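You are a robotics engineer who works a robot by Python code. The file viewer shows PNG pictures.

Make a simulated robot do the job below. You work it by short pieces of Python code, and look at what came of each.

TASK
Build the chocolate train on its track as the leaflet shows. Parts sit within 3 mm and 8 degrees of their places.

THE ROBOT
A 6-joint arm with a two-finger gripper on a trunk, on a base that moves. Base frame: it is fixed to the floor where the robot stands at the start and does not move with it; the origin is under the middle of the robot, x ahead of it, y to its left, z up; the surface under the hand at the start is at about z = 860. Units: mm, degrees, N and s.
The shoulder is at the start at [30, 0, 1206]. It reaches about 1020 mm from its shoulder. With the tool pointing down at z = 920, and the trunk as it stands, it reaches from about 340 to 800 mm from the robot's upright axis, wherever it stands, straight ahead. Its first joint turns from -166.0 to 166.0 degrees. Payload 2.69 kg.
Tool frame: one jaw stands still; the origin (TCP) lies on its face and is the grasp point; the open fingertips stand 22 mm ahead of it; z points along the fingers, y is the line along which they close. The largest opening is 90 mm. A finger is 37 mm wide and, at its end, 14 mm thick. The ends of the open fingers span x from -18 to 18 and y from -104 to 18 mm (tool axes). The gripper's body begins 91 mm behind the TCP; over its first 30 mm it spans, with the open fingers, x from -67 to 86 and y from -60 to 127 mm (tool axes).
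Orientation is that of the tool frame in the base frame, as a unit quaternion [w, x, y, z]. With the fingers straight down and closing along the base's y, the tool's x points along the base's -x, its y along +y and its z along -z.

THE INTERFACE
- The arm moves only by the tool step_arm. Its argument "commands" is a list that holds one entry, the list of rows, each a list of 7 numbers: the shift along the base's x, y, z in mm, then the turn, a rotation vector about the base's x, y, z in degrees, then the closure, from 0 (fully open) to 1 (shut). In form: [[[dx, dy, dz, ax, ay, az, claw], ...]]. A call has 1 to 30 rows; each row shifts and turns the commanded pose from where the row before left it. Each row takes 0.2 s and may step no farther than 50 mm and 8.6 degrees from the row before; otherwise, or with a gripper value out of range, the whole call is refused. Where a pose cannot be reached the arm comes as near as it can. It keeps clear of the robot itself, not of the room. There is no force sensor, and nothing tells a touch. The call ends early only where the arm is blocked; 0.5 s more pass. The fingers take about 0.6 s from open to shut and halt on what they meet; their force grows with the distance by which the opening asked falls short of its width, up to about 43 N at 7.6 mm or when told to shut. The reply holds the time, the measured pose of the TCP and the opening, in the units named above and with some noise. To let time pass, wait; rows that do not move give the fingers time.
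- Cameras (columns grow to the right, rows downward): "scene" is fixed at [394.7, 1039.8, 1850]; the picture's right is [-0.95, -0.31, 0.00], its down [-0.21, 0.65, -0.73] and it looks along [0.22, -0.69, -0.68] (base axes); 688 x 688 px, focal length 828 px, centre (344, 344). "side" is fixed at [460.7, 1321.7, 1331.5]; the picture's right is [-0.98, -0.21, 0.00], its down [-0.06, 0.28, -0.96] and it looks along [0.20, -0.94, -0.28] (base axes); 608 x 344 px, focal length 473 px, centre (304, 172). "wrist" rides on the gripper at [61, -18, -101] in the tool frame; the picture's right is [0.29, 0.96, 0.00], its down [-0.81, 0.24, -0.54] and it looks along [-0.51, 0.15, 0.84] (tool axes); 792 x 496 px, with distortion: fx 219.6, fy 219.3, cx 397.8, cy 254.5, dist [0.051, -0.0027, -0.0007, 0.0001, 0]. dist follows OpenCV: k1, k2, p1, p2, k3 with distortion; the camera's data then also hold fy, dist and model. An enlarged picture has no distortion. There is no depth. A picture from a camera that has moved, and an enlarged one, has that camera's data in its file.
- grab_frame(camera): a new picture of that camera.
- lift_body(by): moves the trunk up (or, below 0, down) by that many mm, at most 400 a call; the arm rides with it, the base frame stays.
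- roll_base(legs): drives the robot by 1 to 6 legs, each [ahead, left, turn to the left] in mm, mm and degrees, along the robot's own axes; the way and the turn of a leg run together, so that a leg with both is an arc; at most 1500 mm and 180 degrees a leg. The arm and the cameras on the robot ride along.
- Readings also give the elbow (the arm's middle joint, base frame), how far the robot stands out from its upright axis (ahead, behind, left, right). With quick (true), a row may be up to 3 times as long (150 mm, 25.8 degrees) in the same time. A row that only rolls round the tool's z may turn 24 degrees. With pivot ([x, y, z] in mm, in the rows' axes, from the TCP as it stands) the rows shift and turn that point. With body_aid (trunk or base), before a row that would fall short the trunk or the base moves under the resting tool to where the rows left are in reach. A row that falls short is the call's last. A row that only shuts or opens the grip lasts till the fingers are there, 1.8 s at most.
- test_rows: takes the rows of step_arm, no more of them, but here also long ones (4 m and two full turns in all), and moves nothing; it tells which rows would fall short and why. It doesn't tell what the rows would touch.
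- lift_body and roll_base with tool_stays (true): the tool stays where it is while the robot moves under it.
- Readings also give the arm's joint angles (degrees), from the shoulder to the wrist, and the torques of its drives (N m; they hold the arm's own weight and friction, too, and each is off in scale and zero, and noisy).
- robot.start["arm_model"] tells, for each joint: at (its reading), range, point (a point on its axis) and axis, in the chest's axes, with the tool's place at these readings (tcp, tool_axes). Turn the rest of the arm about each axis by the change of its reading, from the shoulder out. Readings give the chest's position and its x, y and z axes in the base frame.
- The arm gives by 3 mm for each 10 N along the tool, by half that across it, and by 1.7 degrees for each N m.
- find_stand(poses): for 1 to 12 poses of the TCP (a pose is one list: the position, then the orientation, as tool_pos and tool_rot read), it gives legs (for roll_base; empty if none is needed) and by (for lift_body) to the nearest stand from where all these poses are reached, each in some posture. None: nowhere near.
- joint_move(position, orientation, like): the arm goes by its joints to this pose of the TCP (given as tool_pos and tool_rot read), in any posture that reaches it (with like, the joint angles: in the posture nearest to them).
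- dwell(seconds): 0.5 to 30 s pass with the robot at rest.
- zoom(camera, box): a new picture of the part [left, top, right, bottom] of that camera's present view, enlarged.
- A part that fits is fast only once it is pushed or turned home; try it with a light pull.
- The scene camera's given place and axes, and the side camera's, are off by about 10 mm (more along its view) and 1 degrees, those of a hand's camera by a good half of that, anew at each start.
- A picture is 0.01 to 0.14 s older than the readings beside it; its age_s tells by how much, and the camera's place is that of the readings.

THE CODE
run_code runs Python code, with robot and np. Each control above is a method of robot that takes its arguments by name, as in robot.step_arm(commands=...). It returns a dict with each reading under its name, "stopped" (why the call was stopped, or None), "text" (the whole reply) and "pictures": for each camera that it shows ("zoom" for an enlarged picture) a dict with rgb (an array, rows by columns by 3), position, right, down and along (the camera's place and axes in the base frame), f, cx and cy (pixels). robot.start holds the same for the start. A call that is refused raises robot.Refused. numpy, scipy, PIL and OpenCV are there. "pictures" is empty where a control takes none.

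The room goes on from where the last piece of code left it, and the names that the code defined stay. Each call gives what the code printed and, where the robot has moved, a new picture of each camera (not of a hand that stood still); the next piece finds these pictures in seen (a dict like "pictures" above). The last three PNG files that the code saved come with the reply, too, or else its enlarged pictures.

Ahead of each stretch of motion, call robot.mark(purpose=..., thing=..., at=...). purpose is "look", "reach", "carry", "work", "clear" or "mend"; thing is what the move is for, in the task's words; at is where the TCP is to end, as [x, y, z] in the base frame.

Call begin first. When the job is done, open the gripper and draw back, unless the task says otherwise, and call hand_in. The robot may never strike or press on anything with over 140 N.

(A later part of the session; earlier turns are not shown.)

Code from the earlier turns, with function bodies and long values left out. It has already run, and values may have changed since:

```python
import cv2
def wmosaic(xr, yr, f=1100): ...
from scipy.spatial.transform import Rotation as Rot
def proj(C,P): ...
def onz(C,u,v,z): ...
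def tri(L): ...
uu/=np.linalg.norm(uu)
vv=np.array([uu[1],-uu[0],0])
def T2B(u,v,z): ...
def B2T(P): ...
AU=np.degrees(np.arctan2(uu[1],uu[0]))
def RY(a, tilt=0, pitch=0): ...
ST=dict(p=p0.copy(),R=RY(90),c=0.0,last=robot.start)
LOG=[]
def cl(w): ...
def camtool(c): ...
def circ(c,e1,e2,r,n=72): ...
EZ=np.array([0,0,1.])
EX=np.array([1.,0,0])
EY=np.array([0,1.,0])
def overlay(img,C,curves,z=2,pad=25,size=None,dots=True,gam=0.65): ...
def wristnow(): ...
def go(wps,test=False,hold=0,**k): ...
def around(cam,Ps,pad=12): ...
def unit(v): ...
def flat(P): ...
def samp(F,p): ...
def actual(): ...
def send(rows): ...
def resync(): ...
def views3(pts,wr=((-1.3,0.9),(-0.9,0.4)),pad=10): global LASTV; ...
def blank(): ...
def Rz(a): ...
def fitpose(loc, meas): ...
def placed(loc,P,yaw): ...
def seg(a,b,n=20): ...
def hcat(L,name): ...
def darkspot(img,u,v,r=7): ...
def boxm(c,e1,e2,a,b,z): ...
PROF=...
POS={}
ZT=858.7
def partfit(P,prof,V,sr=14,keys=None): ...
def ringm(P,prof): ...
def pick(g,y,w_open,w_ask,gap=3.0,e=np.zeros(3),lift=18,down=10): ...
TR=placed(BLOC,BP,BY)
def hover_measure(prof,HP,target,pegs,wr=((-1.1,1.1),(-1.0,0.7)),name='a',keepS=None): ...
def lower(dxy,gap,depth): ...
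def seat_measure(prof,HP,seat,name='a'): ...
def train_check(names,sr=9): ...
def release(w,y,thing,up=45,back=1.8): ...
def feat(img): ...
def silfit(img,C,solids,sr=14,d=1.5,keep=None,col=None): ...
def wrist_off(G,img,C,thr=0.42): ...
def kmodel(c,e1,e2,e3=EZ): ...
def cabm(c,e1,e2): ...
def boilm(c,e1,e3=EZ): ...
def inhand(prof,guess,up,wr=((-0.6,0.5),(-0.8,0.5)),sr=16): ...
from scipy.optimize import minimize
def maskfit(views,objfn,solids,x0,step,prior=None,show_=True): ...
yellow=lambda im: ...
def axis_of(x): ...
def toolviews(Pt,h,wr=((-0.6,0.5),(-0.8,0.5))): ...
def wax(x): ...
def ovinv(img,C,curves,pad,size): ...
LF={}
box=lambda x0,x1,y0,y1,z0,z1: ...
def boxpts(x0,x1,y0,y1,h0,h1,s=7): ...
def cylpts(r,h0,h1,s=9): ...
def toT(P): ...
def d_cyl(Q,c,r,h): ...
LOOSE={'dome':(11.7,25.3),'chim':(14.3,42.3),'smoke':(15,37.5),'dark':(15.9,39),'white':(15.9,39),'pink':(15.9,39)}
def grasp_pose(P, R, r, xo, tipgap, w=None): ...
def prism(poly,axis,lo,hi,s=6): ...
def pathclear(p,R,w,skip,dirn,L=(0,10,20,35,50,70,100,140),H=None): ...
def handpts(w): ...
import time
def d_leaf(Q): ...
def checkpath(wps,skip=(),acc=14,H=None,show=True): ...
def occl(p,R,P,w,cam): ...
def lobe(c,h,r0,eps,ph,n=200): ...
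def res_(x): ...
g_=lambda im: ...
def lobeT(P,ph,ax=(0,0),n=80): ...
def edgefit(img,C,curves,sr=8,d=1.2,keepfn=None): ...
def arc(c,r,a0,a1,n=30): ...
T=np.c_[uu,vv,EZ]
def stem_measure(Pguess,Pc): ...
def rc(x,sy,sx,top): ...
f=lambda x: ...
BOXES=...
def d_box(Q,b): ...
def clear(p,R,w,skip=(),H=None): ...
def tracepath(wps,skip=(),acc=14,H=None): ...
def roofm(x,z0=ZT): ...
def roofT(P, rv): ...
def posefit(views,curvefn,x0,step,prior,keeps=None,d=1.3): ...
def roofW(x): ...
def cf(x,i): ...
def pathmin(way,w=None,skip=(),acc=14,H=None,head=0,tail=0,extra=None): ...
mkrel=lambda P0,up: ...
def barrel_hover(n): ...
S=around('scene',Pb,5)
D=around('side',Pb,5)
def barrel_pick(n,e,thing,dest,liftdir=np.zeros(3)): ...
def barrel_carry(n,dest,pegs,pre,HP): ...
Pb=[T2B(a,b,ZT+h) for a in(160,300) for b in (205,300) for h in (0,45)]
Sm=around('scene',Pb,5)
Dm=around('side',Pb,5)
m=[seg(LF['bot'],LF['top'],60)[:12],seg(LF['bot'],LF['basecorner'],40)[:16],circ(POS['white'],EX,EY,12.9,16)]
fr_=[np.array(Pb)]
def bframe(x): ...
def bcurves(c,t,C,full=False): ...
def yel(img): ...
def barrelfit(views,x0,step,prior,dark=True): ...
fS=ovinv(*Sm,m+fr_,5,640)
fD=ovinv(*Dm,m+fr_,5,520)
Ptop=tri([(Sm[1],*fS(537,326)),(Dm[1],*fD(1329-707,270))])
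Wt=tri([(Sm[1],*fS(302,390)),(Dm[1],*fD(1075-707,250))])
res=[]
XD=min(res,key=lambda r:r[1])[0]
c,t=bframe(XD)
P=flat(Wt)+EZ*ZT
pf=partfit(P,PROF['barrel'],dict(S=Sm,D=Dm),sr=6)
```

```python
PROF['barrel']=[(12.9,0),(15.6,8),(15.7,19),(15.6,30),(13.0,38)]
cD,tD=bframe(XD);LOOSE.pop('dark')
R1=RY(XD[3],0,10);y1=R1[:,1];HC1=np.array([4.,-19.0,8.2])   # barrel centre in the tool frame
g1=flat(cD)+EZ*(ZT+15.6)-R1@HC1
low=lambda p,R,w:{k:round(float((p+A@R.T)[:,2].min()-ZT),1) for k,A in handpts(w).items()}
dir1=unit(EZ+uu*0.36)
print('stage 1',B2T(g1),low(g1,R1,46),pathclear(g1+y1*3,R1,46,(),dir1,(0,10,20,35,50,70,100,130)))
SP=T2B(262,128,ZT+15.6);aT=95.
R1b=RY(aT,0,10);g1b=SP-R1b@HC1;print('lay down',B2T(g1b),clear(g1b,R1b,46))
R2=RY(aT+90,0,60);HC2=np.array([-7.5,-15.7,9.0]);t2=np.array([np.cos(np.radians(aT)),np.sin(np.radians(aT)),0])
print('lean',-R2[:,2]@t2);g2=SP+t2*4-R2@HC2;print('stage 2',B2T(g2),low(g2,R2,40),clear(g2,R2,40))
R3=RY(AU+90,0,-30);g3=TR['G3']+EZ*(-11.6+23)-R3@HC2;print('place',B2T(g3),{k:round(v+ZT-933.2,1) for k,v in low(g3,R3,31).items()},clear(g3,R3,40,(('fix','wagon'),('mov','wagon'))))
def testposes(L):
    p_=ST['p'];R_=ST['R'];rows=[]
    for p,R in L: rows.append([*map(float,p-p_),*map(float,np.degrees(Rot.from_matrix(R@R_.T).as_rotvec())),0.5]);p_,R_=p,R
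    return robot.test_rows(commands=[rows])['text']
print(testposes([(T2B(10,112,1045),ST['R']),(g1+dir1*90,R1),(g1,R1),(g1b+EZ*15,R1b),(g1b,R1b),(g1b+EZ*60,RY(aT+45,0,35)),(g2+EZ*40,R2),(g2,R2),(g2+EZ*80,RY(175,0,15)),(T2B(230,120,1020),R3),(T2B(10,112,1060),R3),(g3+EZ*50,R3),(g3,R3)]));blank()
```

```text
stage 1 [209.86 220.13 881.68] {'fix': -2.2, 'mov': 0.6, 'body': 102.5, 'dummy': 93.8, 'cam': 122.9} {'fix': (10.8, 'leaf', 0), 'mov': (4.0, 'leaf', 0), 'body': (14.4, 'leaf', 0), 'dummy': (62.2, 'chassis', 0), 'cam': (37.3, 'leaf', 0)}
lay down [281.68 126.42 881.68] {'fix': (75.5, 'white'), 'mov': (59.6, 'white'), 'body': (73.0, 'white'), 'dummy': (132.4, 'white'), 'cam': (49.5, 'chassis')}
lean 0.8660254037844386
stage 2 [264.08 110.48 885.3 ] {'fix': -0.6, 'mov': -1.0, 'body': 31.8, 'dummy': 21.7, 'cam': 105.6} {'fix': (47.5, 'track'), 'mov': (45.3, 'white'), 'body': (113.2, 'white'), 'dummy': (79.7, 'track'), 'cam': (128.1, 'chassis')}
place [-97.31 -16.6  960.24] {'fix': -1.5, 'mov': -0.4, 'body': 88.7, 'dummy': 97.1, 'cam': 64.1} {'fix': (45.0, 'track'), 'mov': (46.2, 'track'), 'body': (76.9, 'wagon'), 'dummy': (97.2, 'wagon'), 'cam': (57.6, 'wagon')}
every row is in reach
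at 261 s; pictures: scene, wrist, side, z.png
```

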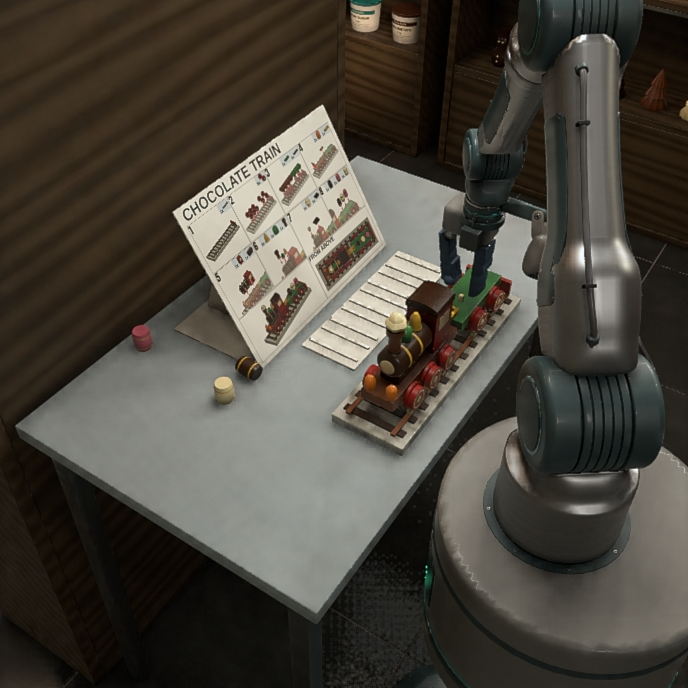

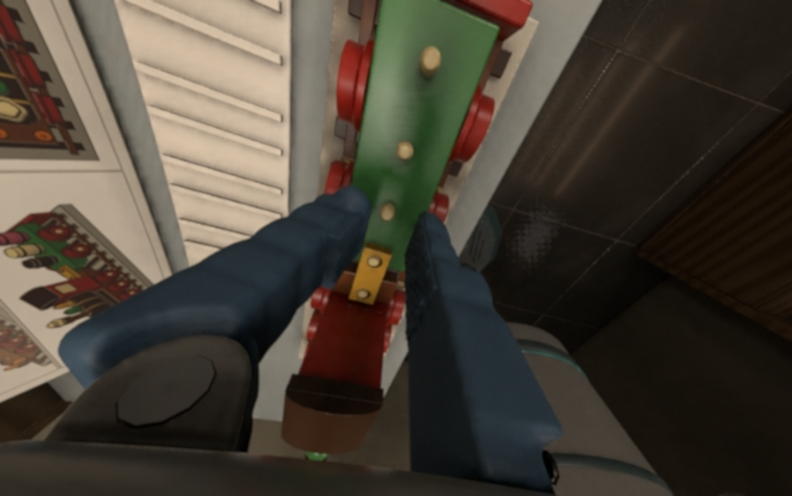

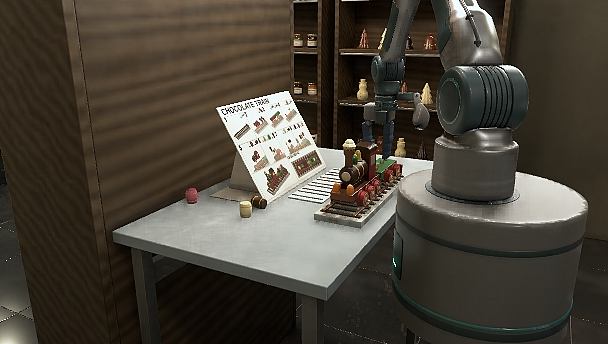

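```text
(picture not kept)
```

```python
HC1=np.array([4.,-19.0,11.2]);g1=flat(cD)+EZ*(ZT+15.6)-R1@HC1;g1b=SP-R1b@HC1
hov=g1+y1*3.4+dir1*44
way=[dict(p=T2B(-70,75,1050),c=cl(32),r=50),dict(p=T2B(150,135,1048),R=RY(163,0,5),c=cl(42),r=60),dict(p=g1+y1*3.4+dir1*115-vv*12,R=R1,c=cl(46),r=40),dict(p=hov,v=26)]
ok,m_=pathmin(way,head=2);assert ok and m_>9
robot.mark(purpose='mend',thing='dark barrel',at=g1.tolist())
go(way)
V=views3([cD+uu*25,cD-uu*25,cD+vv*30,cD-vv*30,cD+EZ*60],wr=((-0.7,0.5),(-0.8,0.6)),pad=8)
p,R=actual();img,C=V['W'];ed,ho=bcurves(cD,tD,C);s,v=edgefit(img,C,ed[2:]+ho+ed[:1],18,1.5);dWr=onz(C,*(proj(C,cD)+s),cD[2])-cD;print(s,v,'barrel vs reading',dWr@T,'arm err',(p-ST['p'])@T)
fj=[p+np.array([[x,0,22.3] for x in np.linspace(-16.5,16.5,10)])@R.T]
hcat([overlay(*V['W'],sum(bcurves(cD+dWr,tD,C),[])+fj,size=520,pad=40,gam=0.55)]+[overlay(*V[k],sum(bcurves(cD,tD,V[k][1]),[])+fj,size=520,pad=40,gam=0.55) for k in 'SD'],'a')
```

```text
16 rows every row is in reach [(13.1, 'mov', 'leaf', 15), (14.0, 'mov', 'leaf', 15), (15.0, 'mov', 'leaf', 14), (17.8, 'mov', 'leaf', 14)]
t 265.2 tcp [823.9 178.8 927.1] uvz [224.77 216.06 927.1 ] err [-0.88 -0.52  1.07] rot err [-0.25  0.23 -0.23] grip 45.7 tq [1.55, -27.75, 0.78, -7.55, -0.03, 0.25, -0.21]
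[-3.4  3.7] 0.46651784 barrel vs reading [0.75 0.46 0.  ] arm err [-1.42 -0.75  1.43]
at 265 s; pictures: scene, wrist, side, a.png
```

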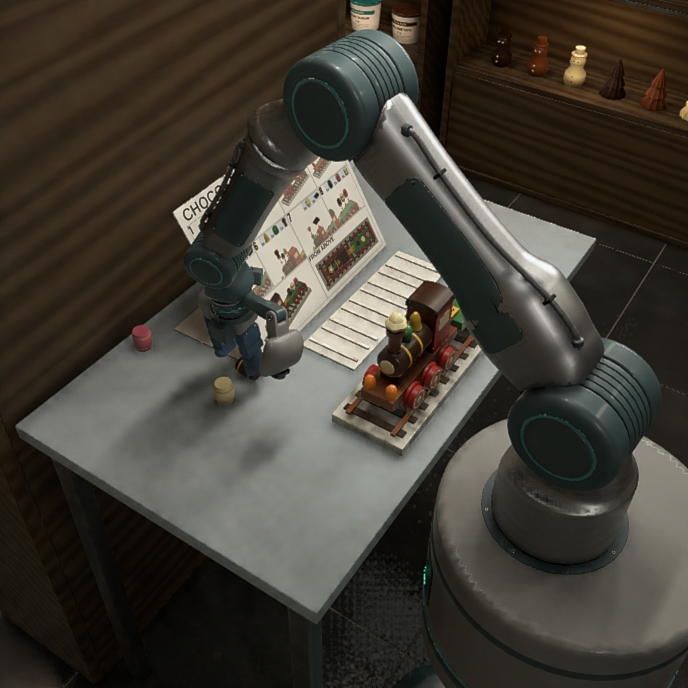

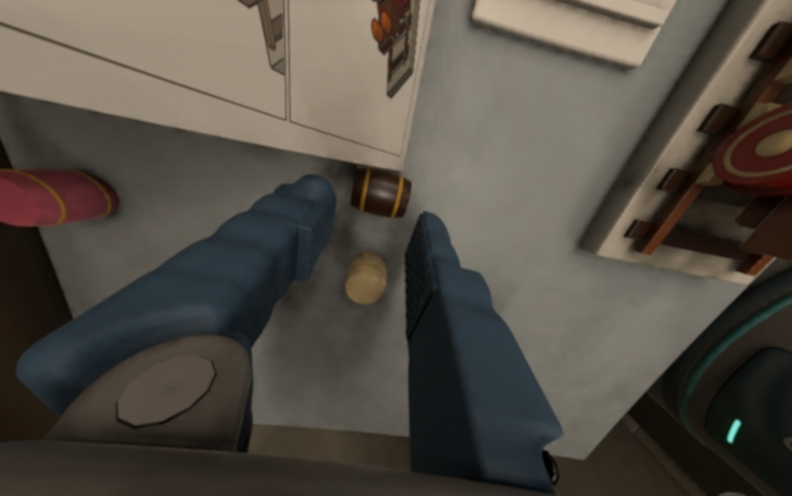

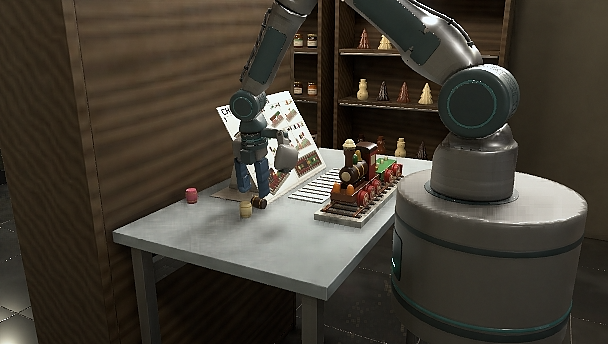

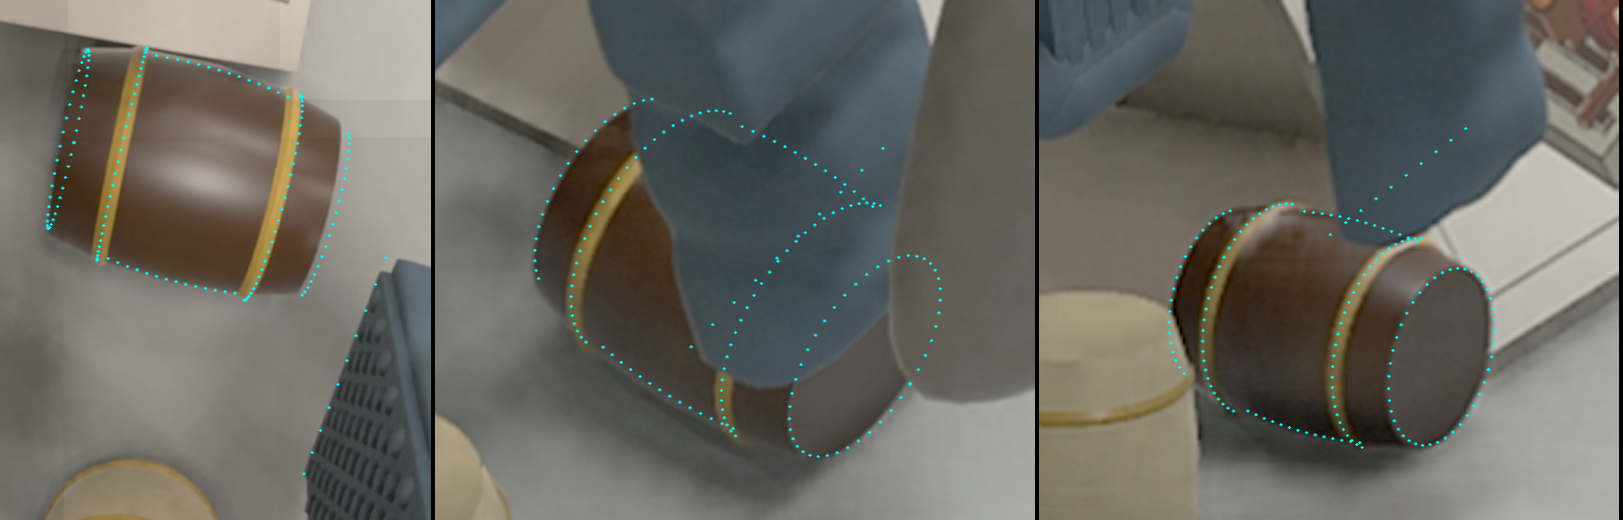

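```python
e=-uu*1.9-vv*1.4+EZ*1.0;G=g1-e
go([dict(p=G+y1*3.4+dir1*10,v=12,r=3),dict(p=G+y1*3.0,v=6,r=1.2),dict(p=G+y1*0.6,v=3)])
r=send([[0,0,0,0,0,0,cl(34.0)]]*2);pg=actual();HCg=pg[1].T@(cD-pg[0]);print(r['grip_width'],HCg)
go([dict(p=ST['p']+EZ*5+uu*2,v=4,r=2),dict(p=ST['p']+EZ*12+uu*10-vv*8,v=7)],acc=7)
p,R=actual();TV=toolviews(HCg,10,wr=((-0.7,0.6),(-0.7,0.6)));cT=np.array([HCg[0]-0.7,-19.0,HCg[2]]);tT=np.array([0,1.,0])
hcat([overlay(*v,sum(bcurves(cT,tT,v[1]),[]),size=480,pad=30,gam=0.55) for v in TV],'a')
```

```text
t 266.7 tcp [823.  166.  884.1] uvz [212.19 218.58 884.1 ] err [-2.34  0.51  0.46] rot err [ 0.02 -0.16 -0.37] grip 45.7 tq [2.03, -28.93, 0.41, -6.75, -0.12, 0.13, -0.2]
t 267.6 tcp [823.3 165.7 884.2] uvz [211.98 218.95 884.2 ] err [-2.04  0.21  0.56] rot err [ 0.23  0.13 -0.4 ] grip 37.6 tq [2.0, -28.9, 0.74, -6.93, 0.03, 0.27, -0.19]
37.6 [  5.36 -19.59  11.34]
t 268.7 tcp [819.8 178.2 896.9] uvz [223.11 212.26 896.9 ] err [-0.47  0.95  1.26] rot err [ 0.14  0.07 -0.39] grip 37.6 tq [1.57, -28.13, 0.68, -7.02, 0.01, 0.25, -0.24]
at 269 s; pictures: scene, wrist, side, a.png
```

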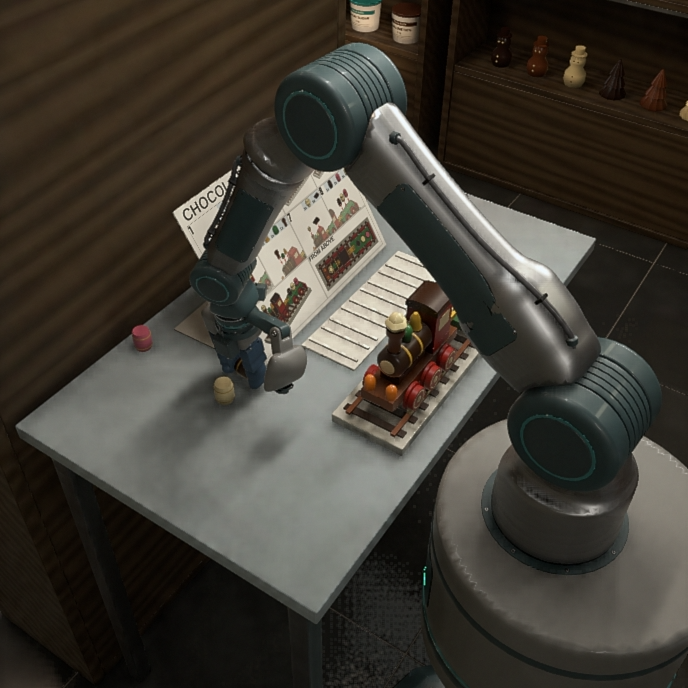

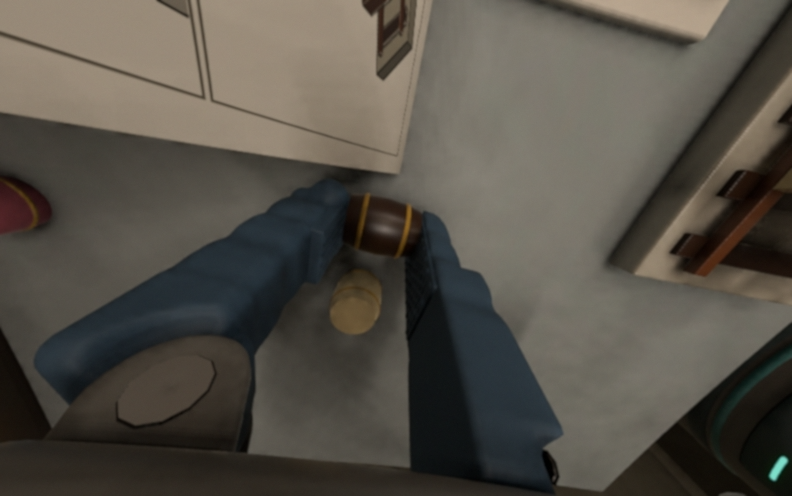

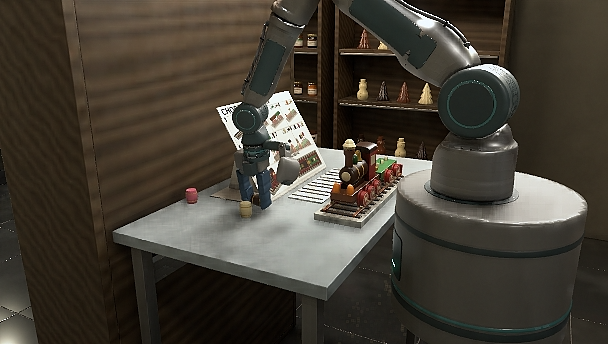

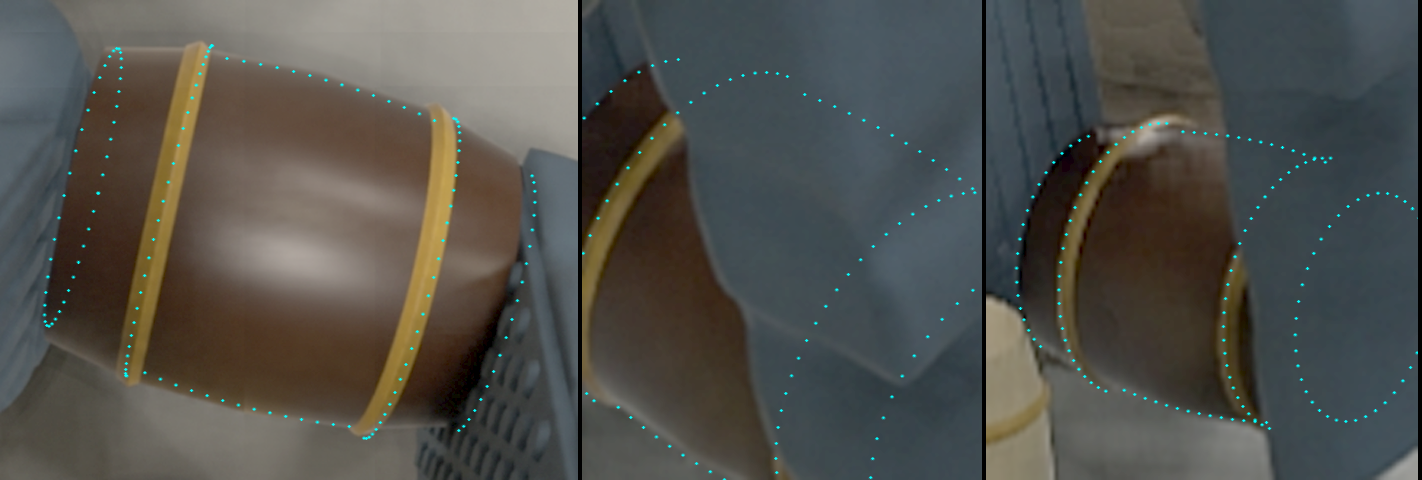

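```python
HC1=np.array([4.7,-19.5,11.3]);g1b=SP-R1b@HC1;g1b[2]=G[2]-0.2
way=[dict(p=T2B(240,160,ST['p'][2]+3),R=RY(140,0,10),v=24,r=25),dict(p=g1b+EZ*11,R=R1b,v=26,r=7),dict(p=g1b,v=5)]
Hh=handpts(38);Hh['part']=np.vstack([circ(HC1+[0,h-19,0],EX,EZ,r,16) for r,h in PROF['barrel']])
ok,m_=pathmin(way,acc=8,H=Hh);assert ok and m_>10
robot.mark(purpose='mend',thing='dark barrel',at=g1b.tolist())
go(way,acc=8)
p,R=actual();cw=p+R@HC1;print('barrel centre by reading',B2T(cw)-[0,0,ZT])
Pb=[cw+uu*a+vv*b+EZ*h for a in(-30,30) for b in(-25,25) for h in(-16,20)];S=around('scene',Pb,4);D=around('side',Pb,4)
TV=toolviews(HC1,10,wr=((-0.7,0.6),(-0.7,0.6)))
hcat([overlay(*TV[0],sum(bcurves(HC1,tT,TV[0][1]),[]),size=420,pad=30,gam=0.55)]+[overlay(*v,sum(bcurves(cw,R[:,1],v[1]),[]),size=420,pad=45,gam=0.55) for v in (S,D)],'a')
```

```text
19 rows every row is in reach [(9.0, 'mov', 'leaf', 2), (9.2, 'mov', 'leaf', 3), (9.7, 'mov', 'leaf', 2), (10.4, 'mov', 'leaf', 1)]
Traceback (most recent call last):
  File "code130", line 4, in <module>
    ok,m_=pathmin(way,acc=8,H=Hh);assert ok and m_>10
                                         ^^^^^^^^^^^^
AssertionError
at 269 s; pictures: scene, wrist, side
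```

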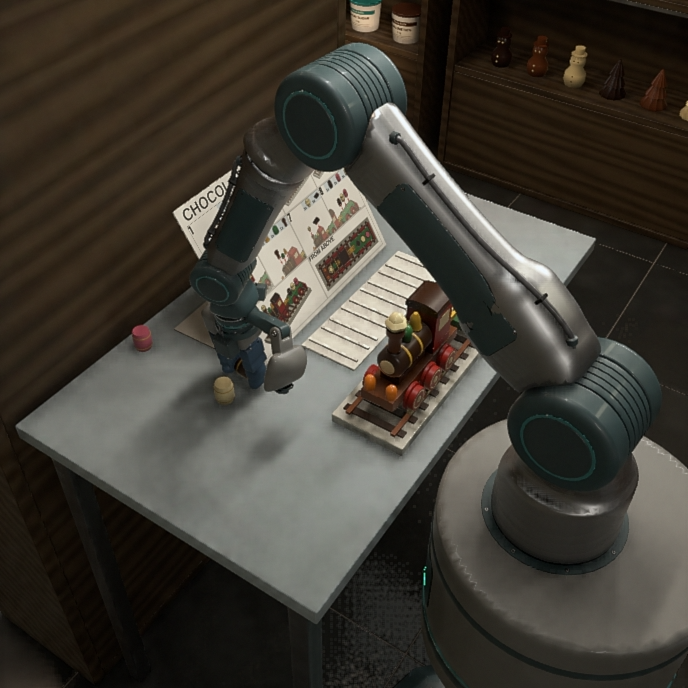

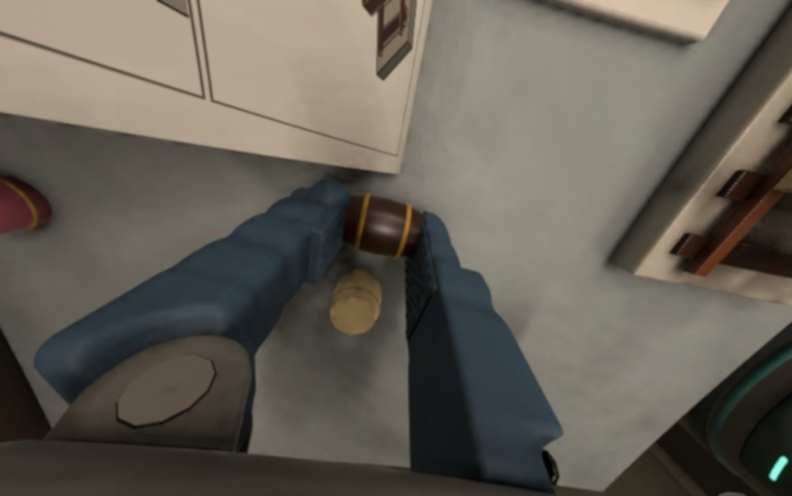

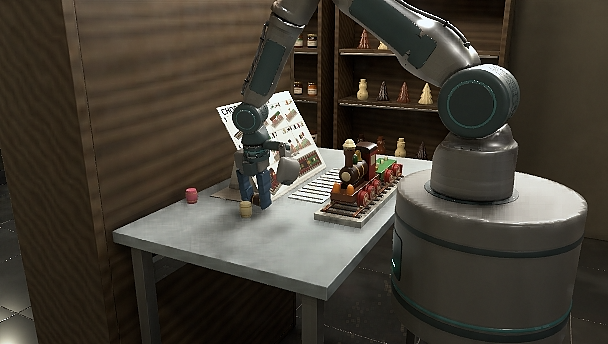

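```python
way=[dict(p=T2B(240,165,ST['p'][2]+3),R=RY(151,0,10),v=24,r=25),dict(p=g1b+EZ*11,R=R1b,v=32,r=7),dict(p=g1b,v=5)]
ok,m_=pathmin(way,acc=8,H=Hh);assert ok and m_>10
robot.mark(purpose='mend',thing='dark barrel',at=g1b.tolist())
go(way,acc=8)
p,R=actual();cw=p+R@HC1;print('barrel centre by reading',B2T(cw)-[0,0,ZT])
Pb=[cw+uu*a+vv*b+EZ*h for a in(-30,30) for b in(-25,25) for h in(-16,20)];S=around('scene',Pb,4);D=around('side',Pb,4)
TV=toolviews(HC1,10,wr=((-0.7,0.6),(-0.7,0.6)))
hcat([overlay(*TV[0],sum(bcurves(HC1,tT,TV[0][1]),[]),size=420,pad=30,gam=0.55)]+[overlay(*v,sum(bcurves(cw,R[:,1],v[1]),[]),size=420,pad=45,gam=0.55) for v in (S,D)],'a')
```

```text
17 rows every row is in reach [(8.4, 'mov', 'white', 3), (8.5, 'mov', 'white', 3), (9.2, 'mov', 'white', 1), (9.6, 'mov', 'white', 2)]
Traceback (most recent call last):
  File "code131", line 2, in <module>
    ok,m_=pathmin(way,acc=8,H=Hh);assert ok and m_>10
                                         ^^^^^^^^^^^^
AssertionError
at 269 s; pictures: scene, wrist, side
```

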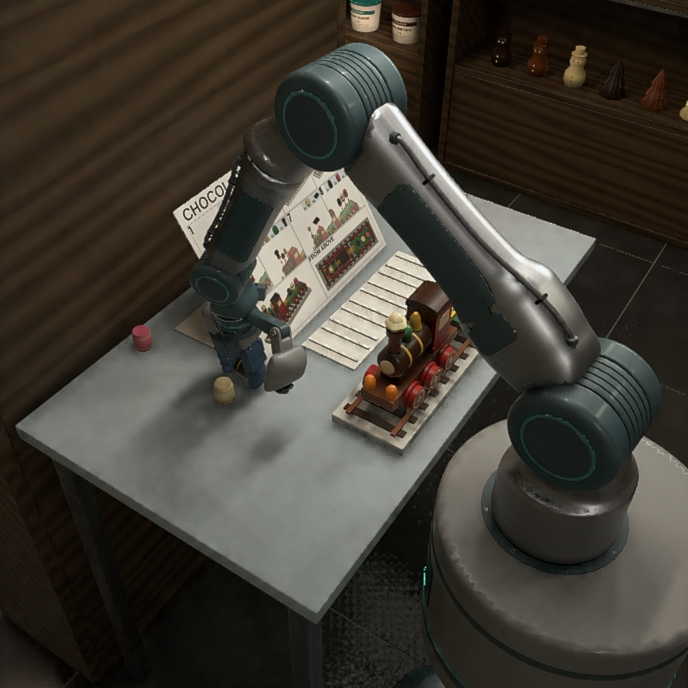

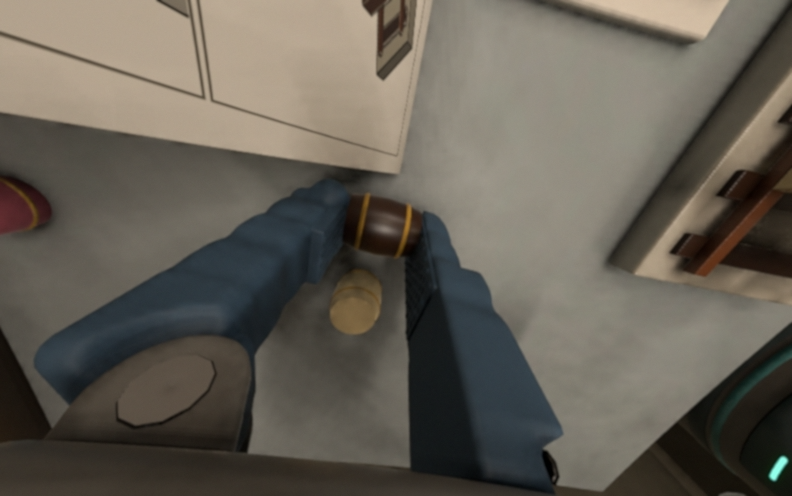

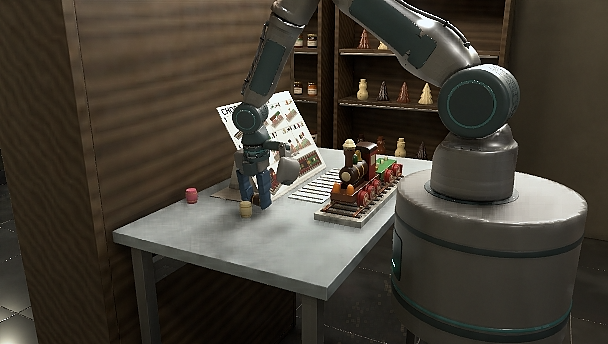

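```python
way=[dict(p=T2B(231,160,ST['p'][2]+3),R=RY(153,0,10),v=24,r=25),dict(p=g1b+EZ*11,R=R1b,v=32,r=7),dict(p=g1b,v=5)]
ok,m_=pathmin(way,acc=8,H=Hh);assert ok and m_>8
robot.mark(purpose='mend',thing='dark barrel',at=g1b.tolist())
go(way,acc=8)
p,R=actual();cw=p+R@HC1;print('barrel centre by reading',B2T(cw)-[0,0,ZT])
Pb=[cw+uu*a+vv*b+EZ*h for a in(-30,30) for b in(-25,25) for h in(-16,20)];S=around('scene',Pb,4);D=around('side',Pb,4)
TV=toolviews(HC1,10,wr=((-0.7,0.6),(-0.7,0.6)))
hcat([overlay(*TV[0],sum(bcurves(HC1,tT,TV[0][1]),[]),size=420,pad=30,gam=0.55)]+[overlay(*v,sum(bcurves(cw,R[:,1],v[1]),[]),size=420,pad=45,gam=0.55) for v in (S,D)],'a')
```

```text
18 rows every row is in reach [(10.3, 'mov', 'leaf', 1), (10.5, 'mov', 'leaf', 1), (11.0, 'mov', 'leaf', 0), (11.4, 'mov', 'leaf', 0)]
t 272.7 tcp [750.8 259.1 885.1] uvz [282.84 124.3  885.1 ] err [-2.91  1.08  1.66] rot err [ 0.06  0.11 -0.29] grip 37.6 tq [2.11, -26.66, 0.42, -4.96, 0.11, 0.25, -0.22]
barrel centre by reading [261.99 125.04  15.77]
at 273 s; pictures: scene, wrist, side, a.png
```

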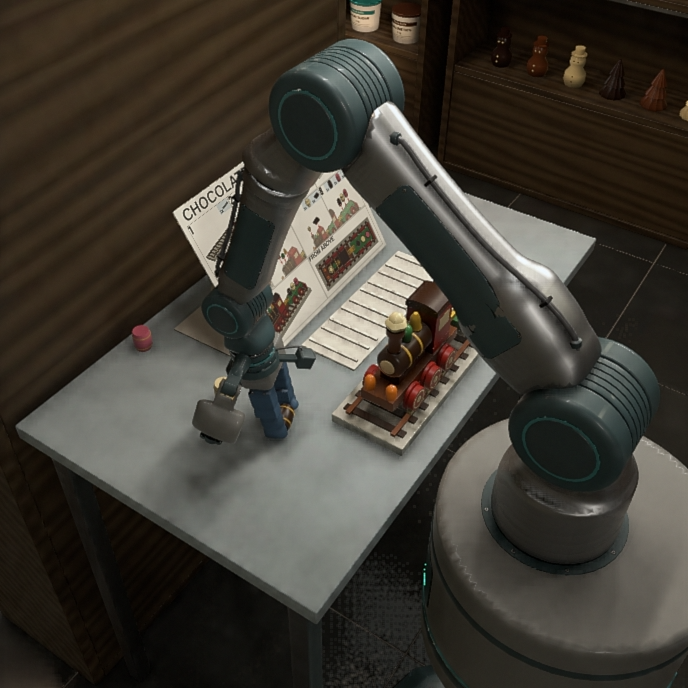

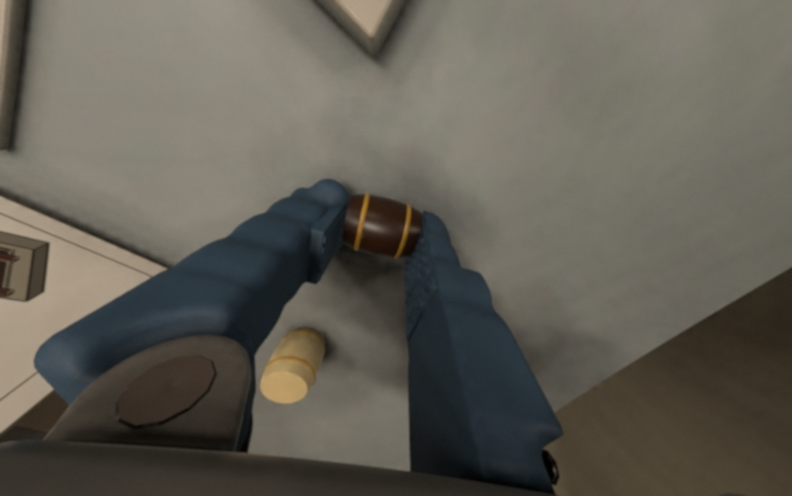

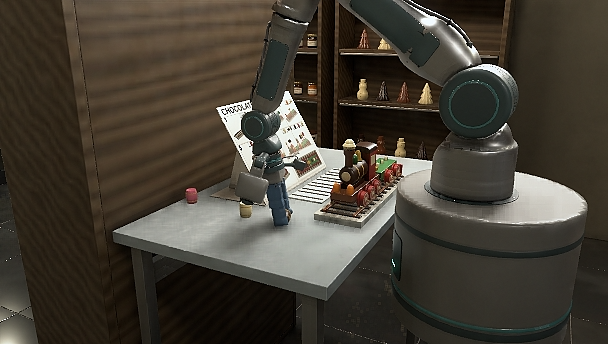

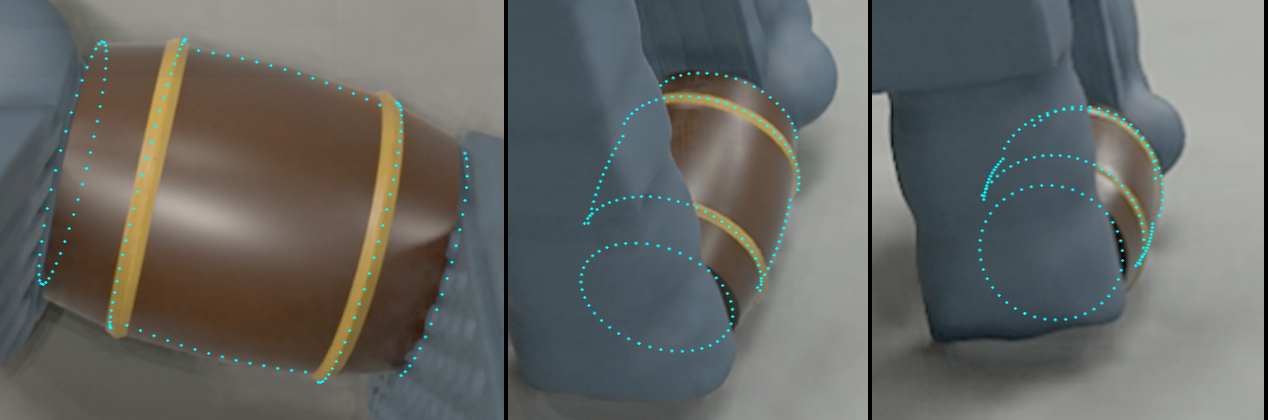

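```python
def hoopc():
    im=wristnow()['rgb'].astype(float)[170:285,335:425];m=(im[...,0]>im[...,2]*2.2+20)&(im[...,1]>im[...,0]*0.6)&(im[...,0]>90)
    ys,xs=np.nonzero(m);return np.array([xs.mean(),ys.mean()]),m.sum()
h0=hoopc();yb=R1b[:,1]
robot.mark(purpose='mend',thing='dark barrel',at=(ST['p']+yb*2).tolist())
send([[0,0,0,0,0,0,cl(45)],[*(yb*2.0),0,0,0,cl(45)]])
h1=hoopc();time.sleep(0.4);h2=hoopc();print(h0,h1,h2)
if np.linalg.norm(h2[0]-h1[0])>3: print('rolling: close again');send([[*(-yb*1.5),0,0,0,cl(34)]]*1+[[0,0,0,0,0,0,cl(34)]])
blank()
```

```text
t 273.7 tcp [752.  261.5 884.2] uvz [285.47 124.82 884.2 ] err [-1.54  1.49  0.76] rot err [ 0.06  0.23 -0.29] grip 44.8 tq [1.73, -26.19, 0.49, -5.28, 0.07, 0.41, -0.2]
(array([45.12, 51.28]), np.int64(328)) (array([41.31, 50.75]), np.int64(369)) (array([41.62, 50.88]), np.int64(377))
at 274 s; pictures: scene, wrist, side, z.png
```

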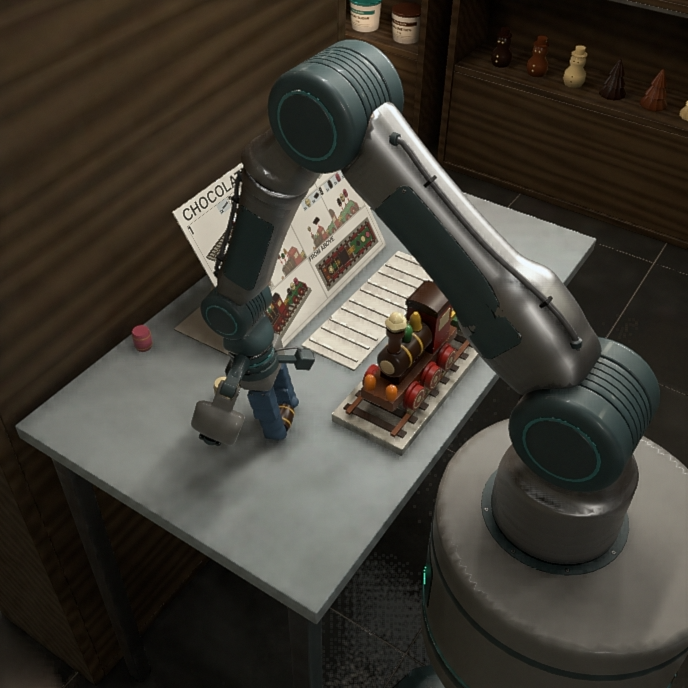

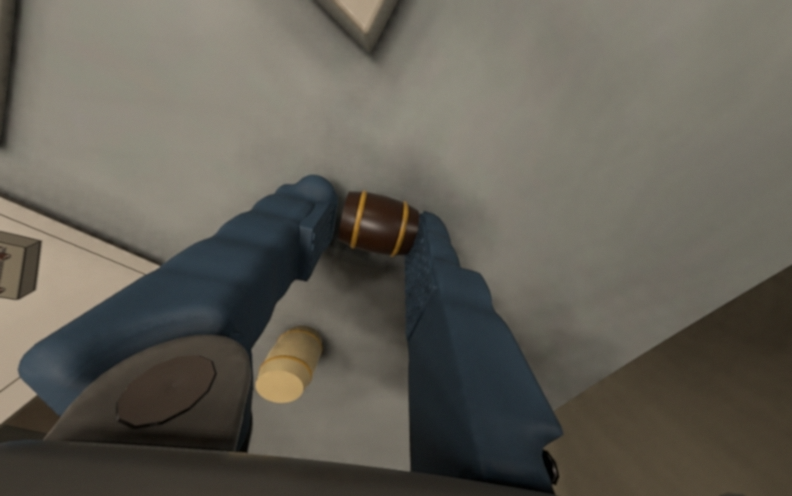

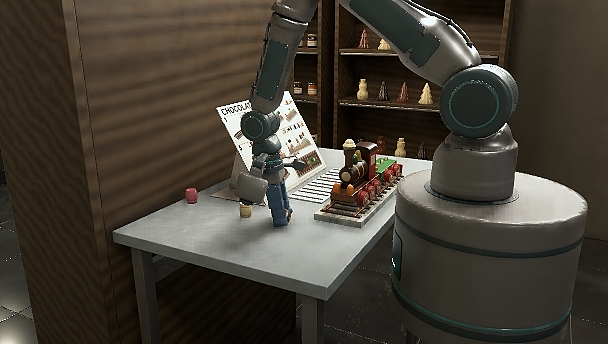

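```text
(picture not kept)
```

```python
BOXES['table']=(-500,500,-150,480,ZT)
cD=T2B(262,125,ZT+15.6);tD=np.array([np.cos(np.radians(95)),np.sin(np.radians(95)),0]);POS['dark']=cD-EZ*15.6;LOOSE['dark']=(23,31.5)
PH1=62;R2=RY(185,0,PH1);y2=R2[:,1];HC2=np.array([-6.8,-15.7,11.3]);g2=cD+tD*1.5-R2@HC2
hov=g2+y2*3.6+EZ*40
way=[dict(p=ST['p']+EZ*30+yb*1,v=14,r=4),dict(p=ST['p']+EZ*52,R=RY(104,0,16),v=30,r=12),dict(p=hov+EZ*14,R=RY(178,0,58),c=cl(40),r=10),dict(p=hov,R=R2,v=22)]
ok,m_=pathmin(way,head=5,tail=1);assert ok and m_>6
robot.mark(purpose='mend',thing='dark barrel',at=g2.tolist())
go(way)
V=views3([cD+uu*25,cD-uu*25,cD+vv*30,cD-vv*30,cD+EZ*70],wr=((-0.7,0.5),(-1.0,0.4)),pad=8)
p,R=actual();fj=[p+np.array([[x,0,22.3] for x in np.linspace(-16.5,16.5,10)])@R.T];print(ST['last']['joint angles'])
hcat([overlay(*V[k],sum(bcurves(cD,tD,V[k][1]),[])+fj,size=520,pad=40,gam=0.55) for k in 'WSD'],'a');print('arm err',(p-ST['p'])@T)
```

```text
19 rows every row is in reach [(11.1, 'fix', 'dark', 17), (14.0, 'fix', 'dark', 17), (16.9, 'fix', 'dark', 16), (17.0, 'fix', 'dark', 9)]
t 278.7 tcp [726.  244.6 925.3] uvz [262.29 104.23 925.3 ] err [-0.01 -0.79 -0.31] rot err [-0.13 -0.04  0.13] grip 41.0 tq [1.56, -24.65, 0.56, -1.32, 0.08, 1.33, -0.23]
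[-7.2, 53.6, 0.0, 127.8, -88.4, 62.1, 1.7]
arm err [-1.73 -0.    0.24]
at 279 s; pictures: scene, wrist, side, a.png
```

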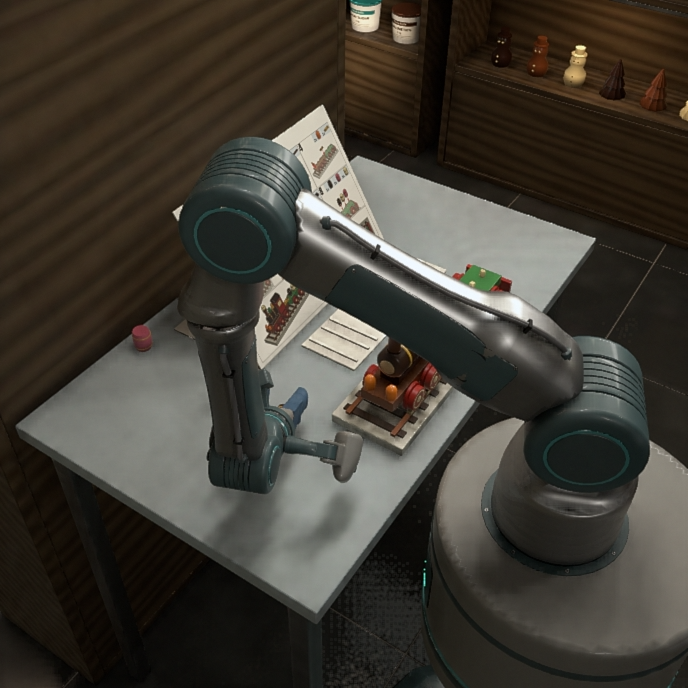

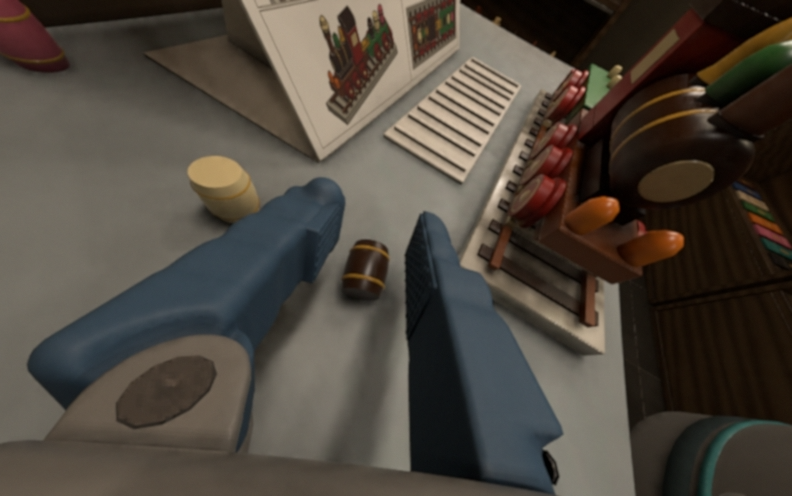

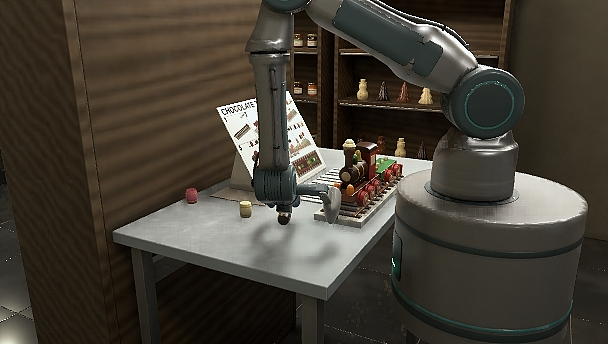

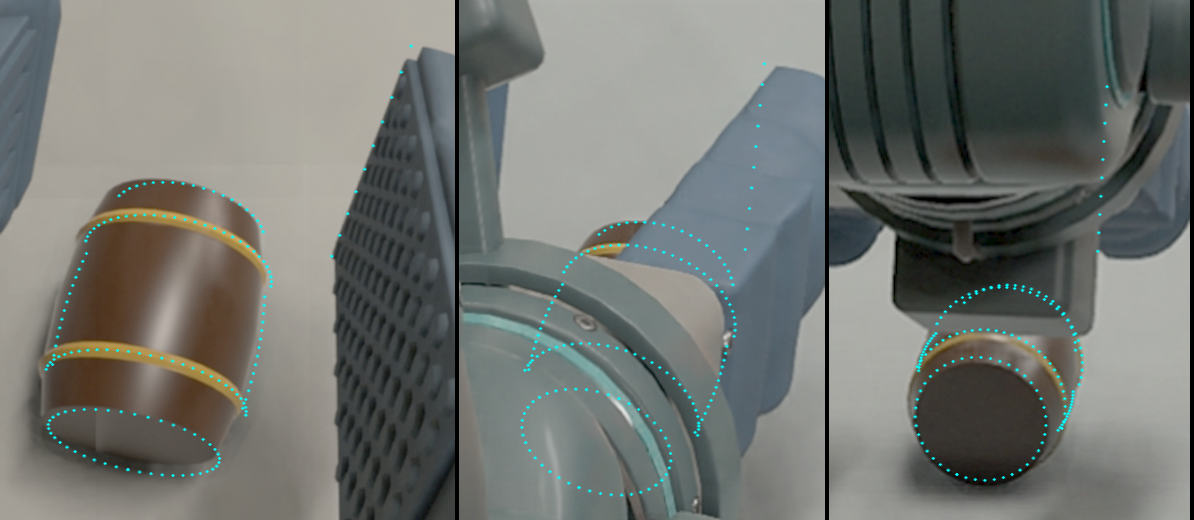

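```python
xw,c_=barrelfit([V['W']],[262,125.5,15.5,95,-2.8],[1,1,0.3,2,1],lambda x:0.3*(x[2]-15.5)**2+0.03*(x[4]+2.8)**2);print(xw,c_)
cW,tW=bframe(xw);ae=p-ST['p'];R2=RY(95+90+0.7*(xw[3]-95),0,PH1+1.0);y2=R2[:,1]
G=flat(cW-tW*0.3)+EZ*(ZT+15.6)+unit(flat(tW))*1.5-R2@HC2-flat(ae)*0.7-EZ*0.5;print(B2T(G),low(G+EZ*0.5,R2,40))
go([dict(p=G+y2*3.4+EZ*16,R=R2,v=12,r=3),dict(p=G+y2*3.0,v=6,r=1.2),dict(p=G+y2*0.6,v=3)])
r=send([[0,0,0,0,0,0,cl(28.2)]]*2);pg=actual();print(r['grip_width'],pg[1].T@(cW-pg[0]))
go([dict(p=ST['p']+EZ*5,v=4,r=2),dict(p=ST['p']+EZ*16,v=7)],acc=7)
def bfit_tool(c0,t0,wr=((-0.6,0.5),(-0.8,0.6))):
    Wv=wmosaic(*wr,900);img,C=Wv['rgb'],camtool(Wv);F=np.log(cv2.GaussianBlur(img.astype(np.float32),(0,0),1.0)+12);Yy=yel(img)[...,None].repeat(3,2)
    e1=unit(np.cross(EY,t0));par=lambda x:(c0+x[:3],unit(t0+np.radians(x[3])*e1+np.radians(x[4])*EY))
    def curves(c,t):
        v=unit(C['p']-c);a=unit(v-(v@t)*t);b=np.cross(t,a);A=lambda h,r,a0,a1,n=30:(lambda s:c+t*(h-19)+r*(np.cos(s)[:,None]*a+np.sin(s)[:,None]*b))(np.radians(np.linspace(a0,a1,n)))
        return [A(38,13.0,-180,180,44)]+([A(0,12.9,-50,50,16)] if v@t<0.75 else []),[A(8,15.7,-70,70),A(30.2,15.7,-85,85)]
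    def cost(x):
        ed,ho=curves(*par(x));P=[];N=[]
        for cu in ed:
            q=proj(C,cu);g_=np.gradient(q,axis=0);n=np.c_[g_[:,1],-g_[:,0]];n/=np.linalg.norm(n,axis=1)[:,None]+1e-9;P.append(q);N.append(n)
        P=np.vstack(P);N=np.vstack(N);s=-np.tanh(np.linalg.norm(samp(F,P+N*1.5)-samp(F,P-N*1.5),axis=1)/0.4).mean()-samp(Yb,proj(C,np.vstack(ho)))[:,0].mean()
        return s+0.003*(x[:3]@unit(C['p']-c0))**2*4+0.0006*(x[3]**2+x[4]**2)
    Yb=cv2.GaussianBlur(Yy,(0,0),3);x=np.zeros(5)
    for s in (1,0.6,0.25): x=minimize(cost,x,method='Nelder-Mead',options=dict(initial_simplex=np.vstack([x,x+np.diag([1,1,1,2.5,2.5])*s]),xatol=0.02,fatol=1e-5,maxfev=900)).x
    c,t=par(x);return c,t,x,overlay(img,C,sum(curves(c,t),[]),size=480,pad=50,gam=0.55)
t0=pg[1].T@tW;c0=HC2-t0*1.5;cH,tH,x_,im=bfit_tool(c0,t0);print(cH,tH,x_,ST['last']['grip_width']);hcat([im],'a')
```

```text
[261.91 126.26  15.45  96.87  -2.37] -1.3399577671680805
[264.92 108.64 884.99] {'fix': 0.2, 'mov': -0.4, 'body': 26.7, 'dummy': 15.2, 'cam': 101.6}
t 280.1 tcp [728.9 245.7 885.8] uvz [264.12 106.73 885.8 ] err [-1.46 -0.2   0.81] rot err [ 0.1  -0.08 -0.08] grip 41.0 tq [1.91, -25.51, 0.49, -0.54, 0.18, 1.33, -0.22]
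t 280.9 tcp [728.  246.7 885.9] uvz [264.85 105.6  885.9 ] err [-2.36  0.8   0.91] rot err [ 0.1   0.06 -0.16] grip 30.9 tq [1.63, -25.42, 0.58, -0.8, 0.21, 1.52, -0.23]
30.9 [ -6.19 -17.9   13.88]
t 282.1 tcp [728.3 245.8 902.2] uvz [264.06 106.13 902.2 ] err [-2.06 -0.1   1.21] rot err [ 0.1   0.06 -0.16] grip 30.9 tq [2.07, -25.29, 0.7, -1.01, 0.3, 1.54, -0.25]
[ -4.57 -16.17  12.66] [-0.49 -0.   -0.87] [ 1.5  -0.45  0.05  0.17 -0.65] 30.9
at 282 s; pictures: scene, wrist, side, a.png
```

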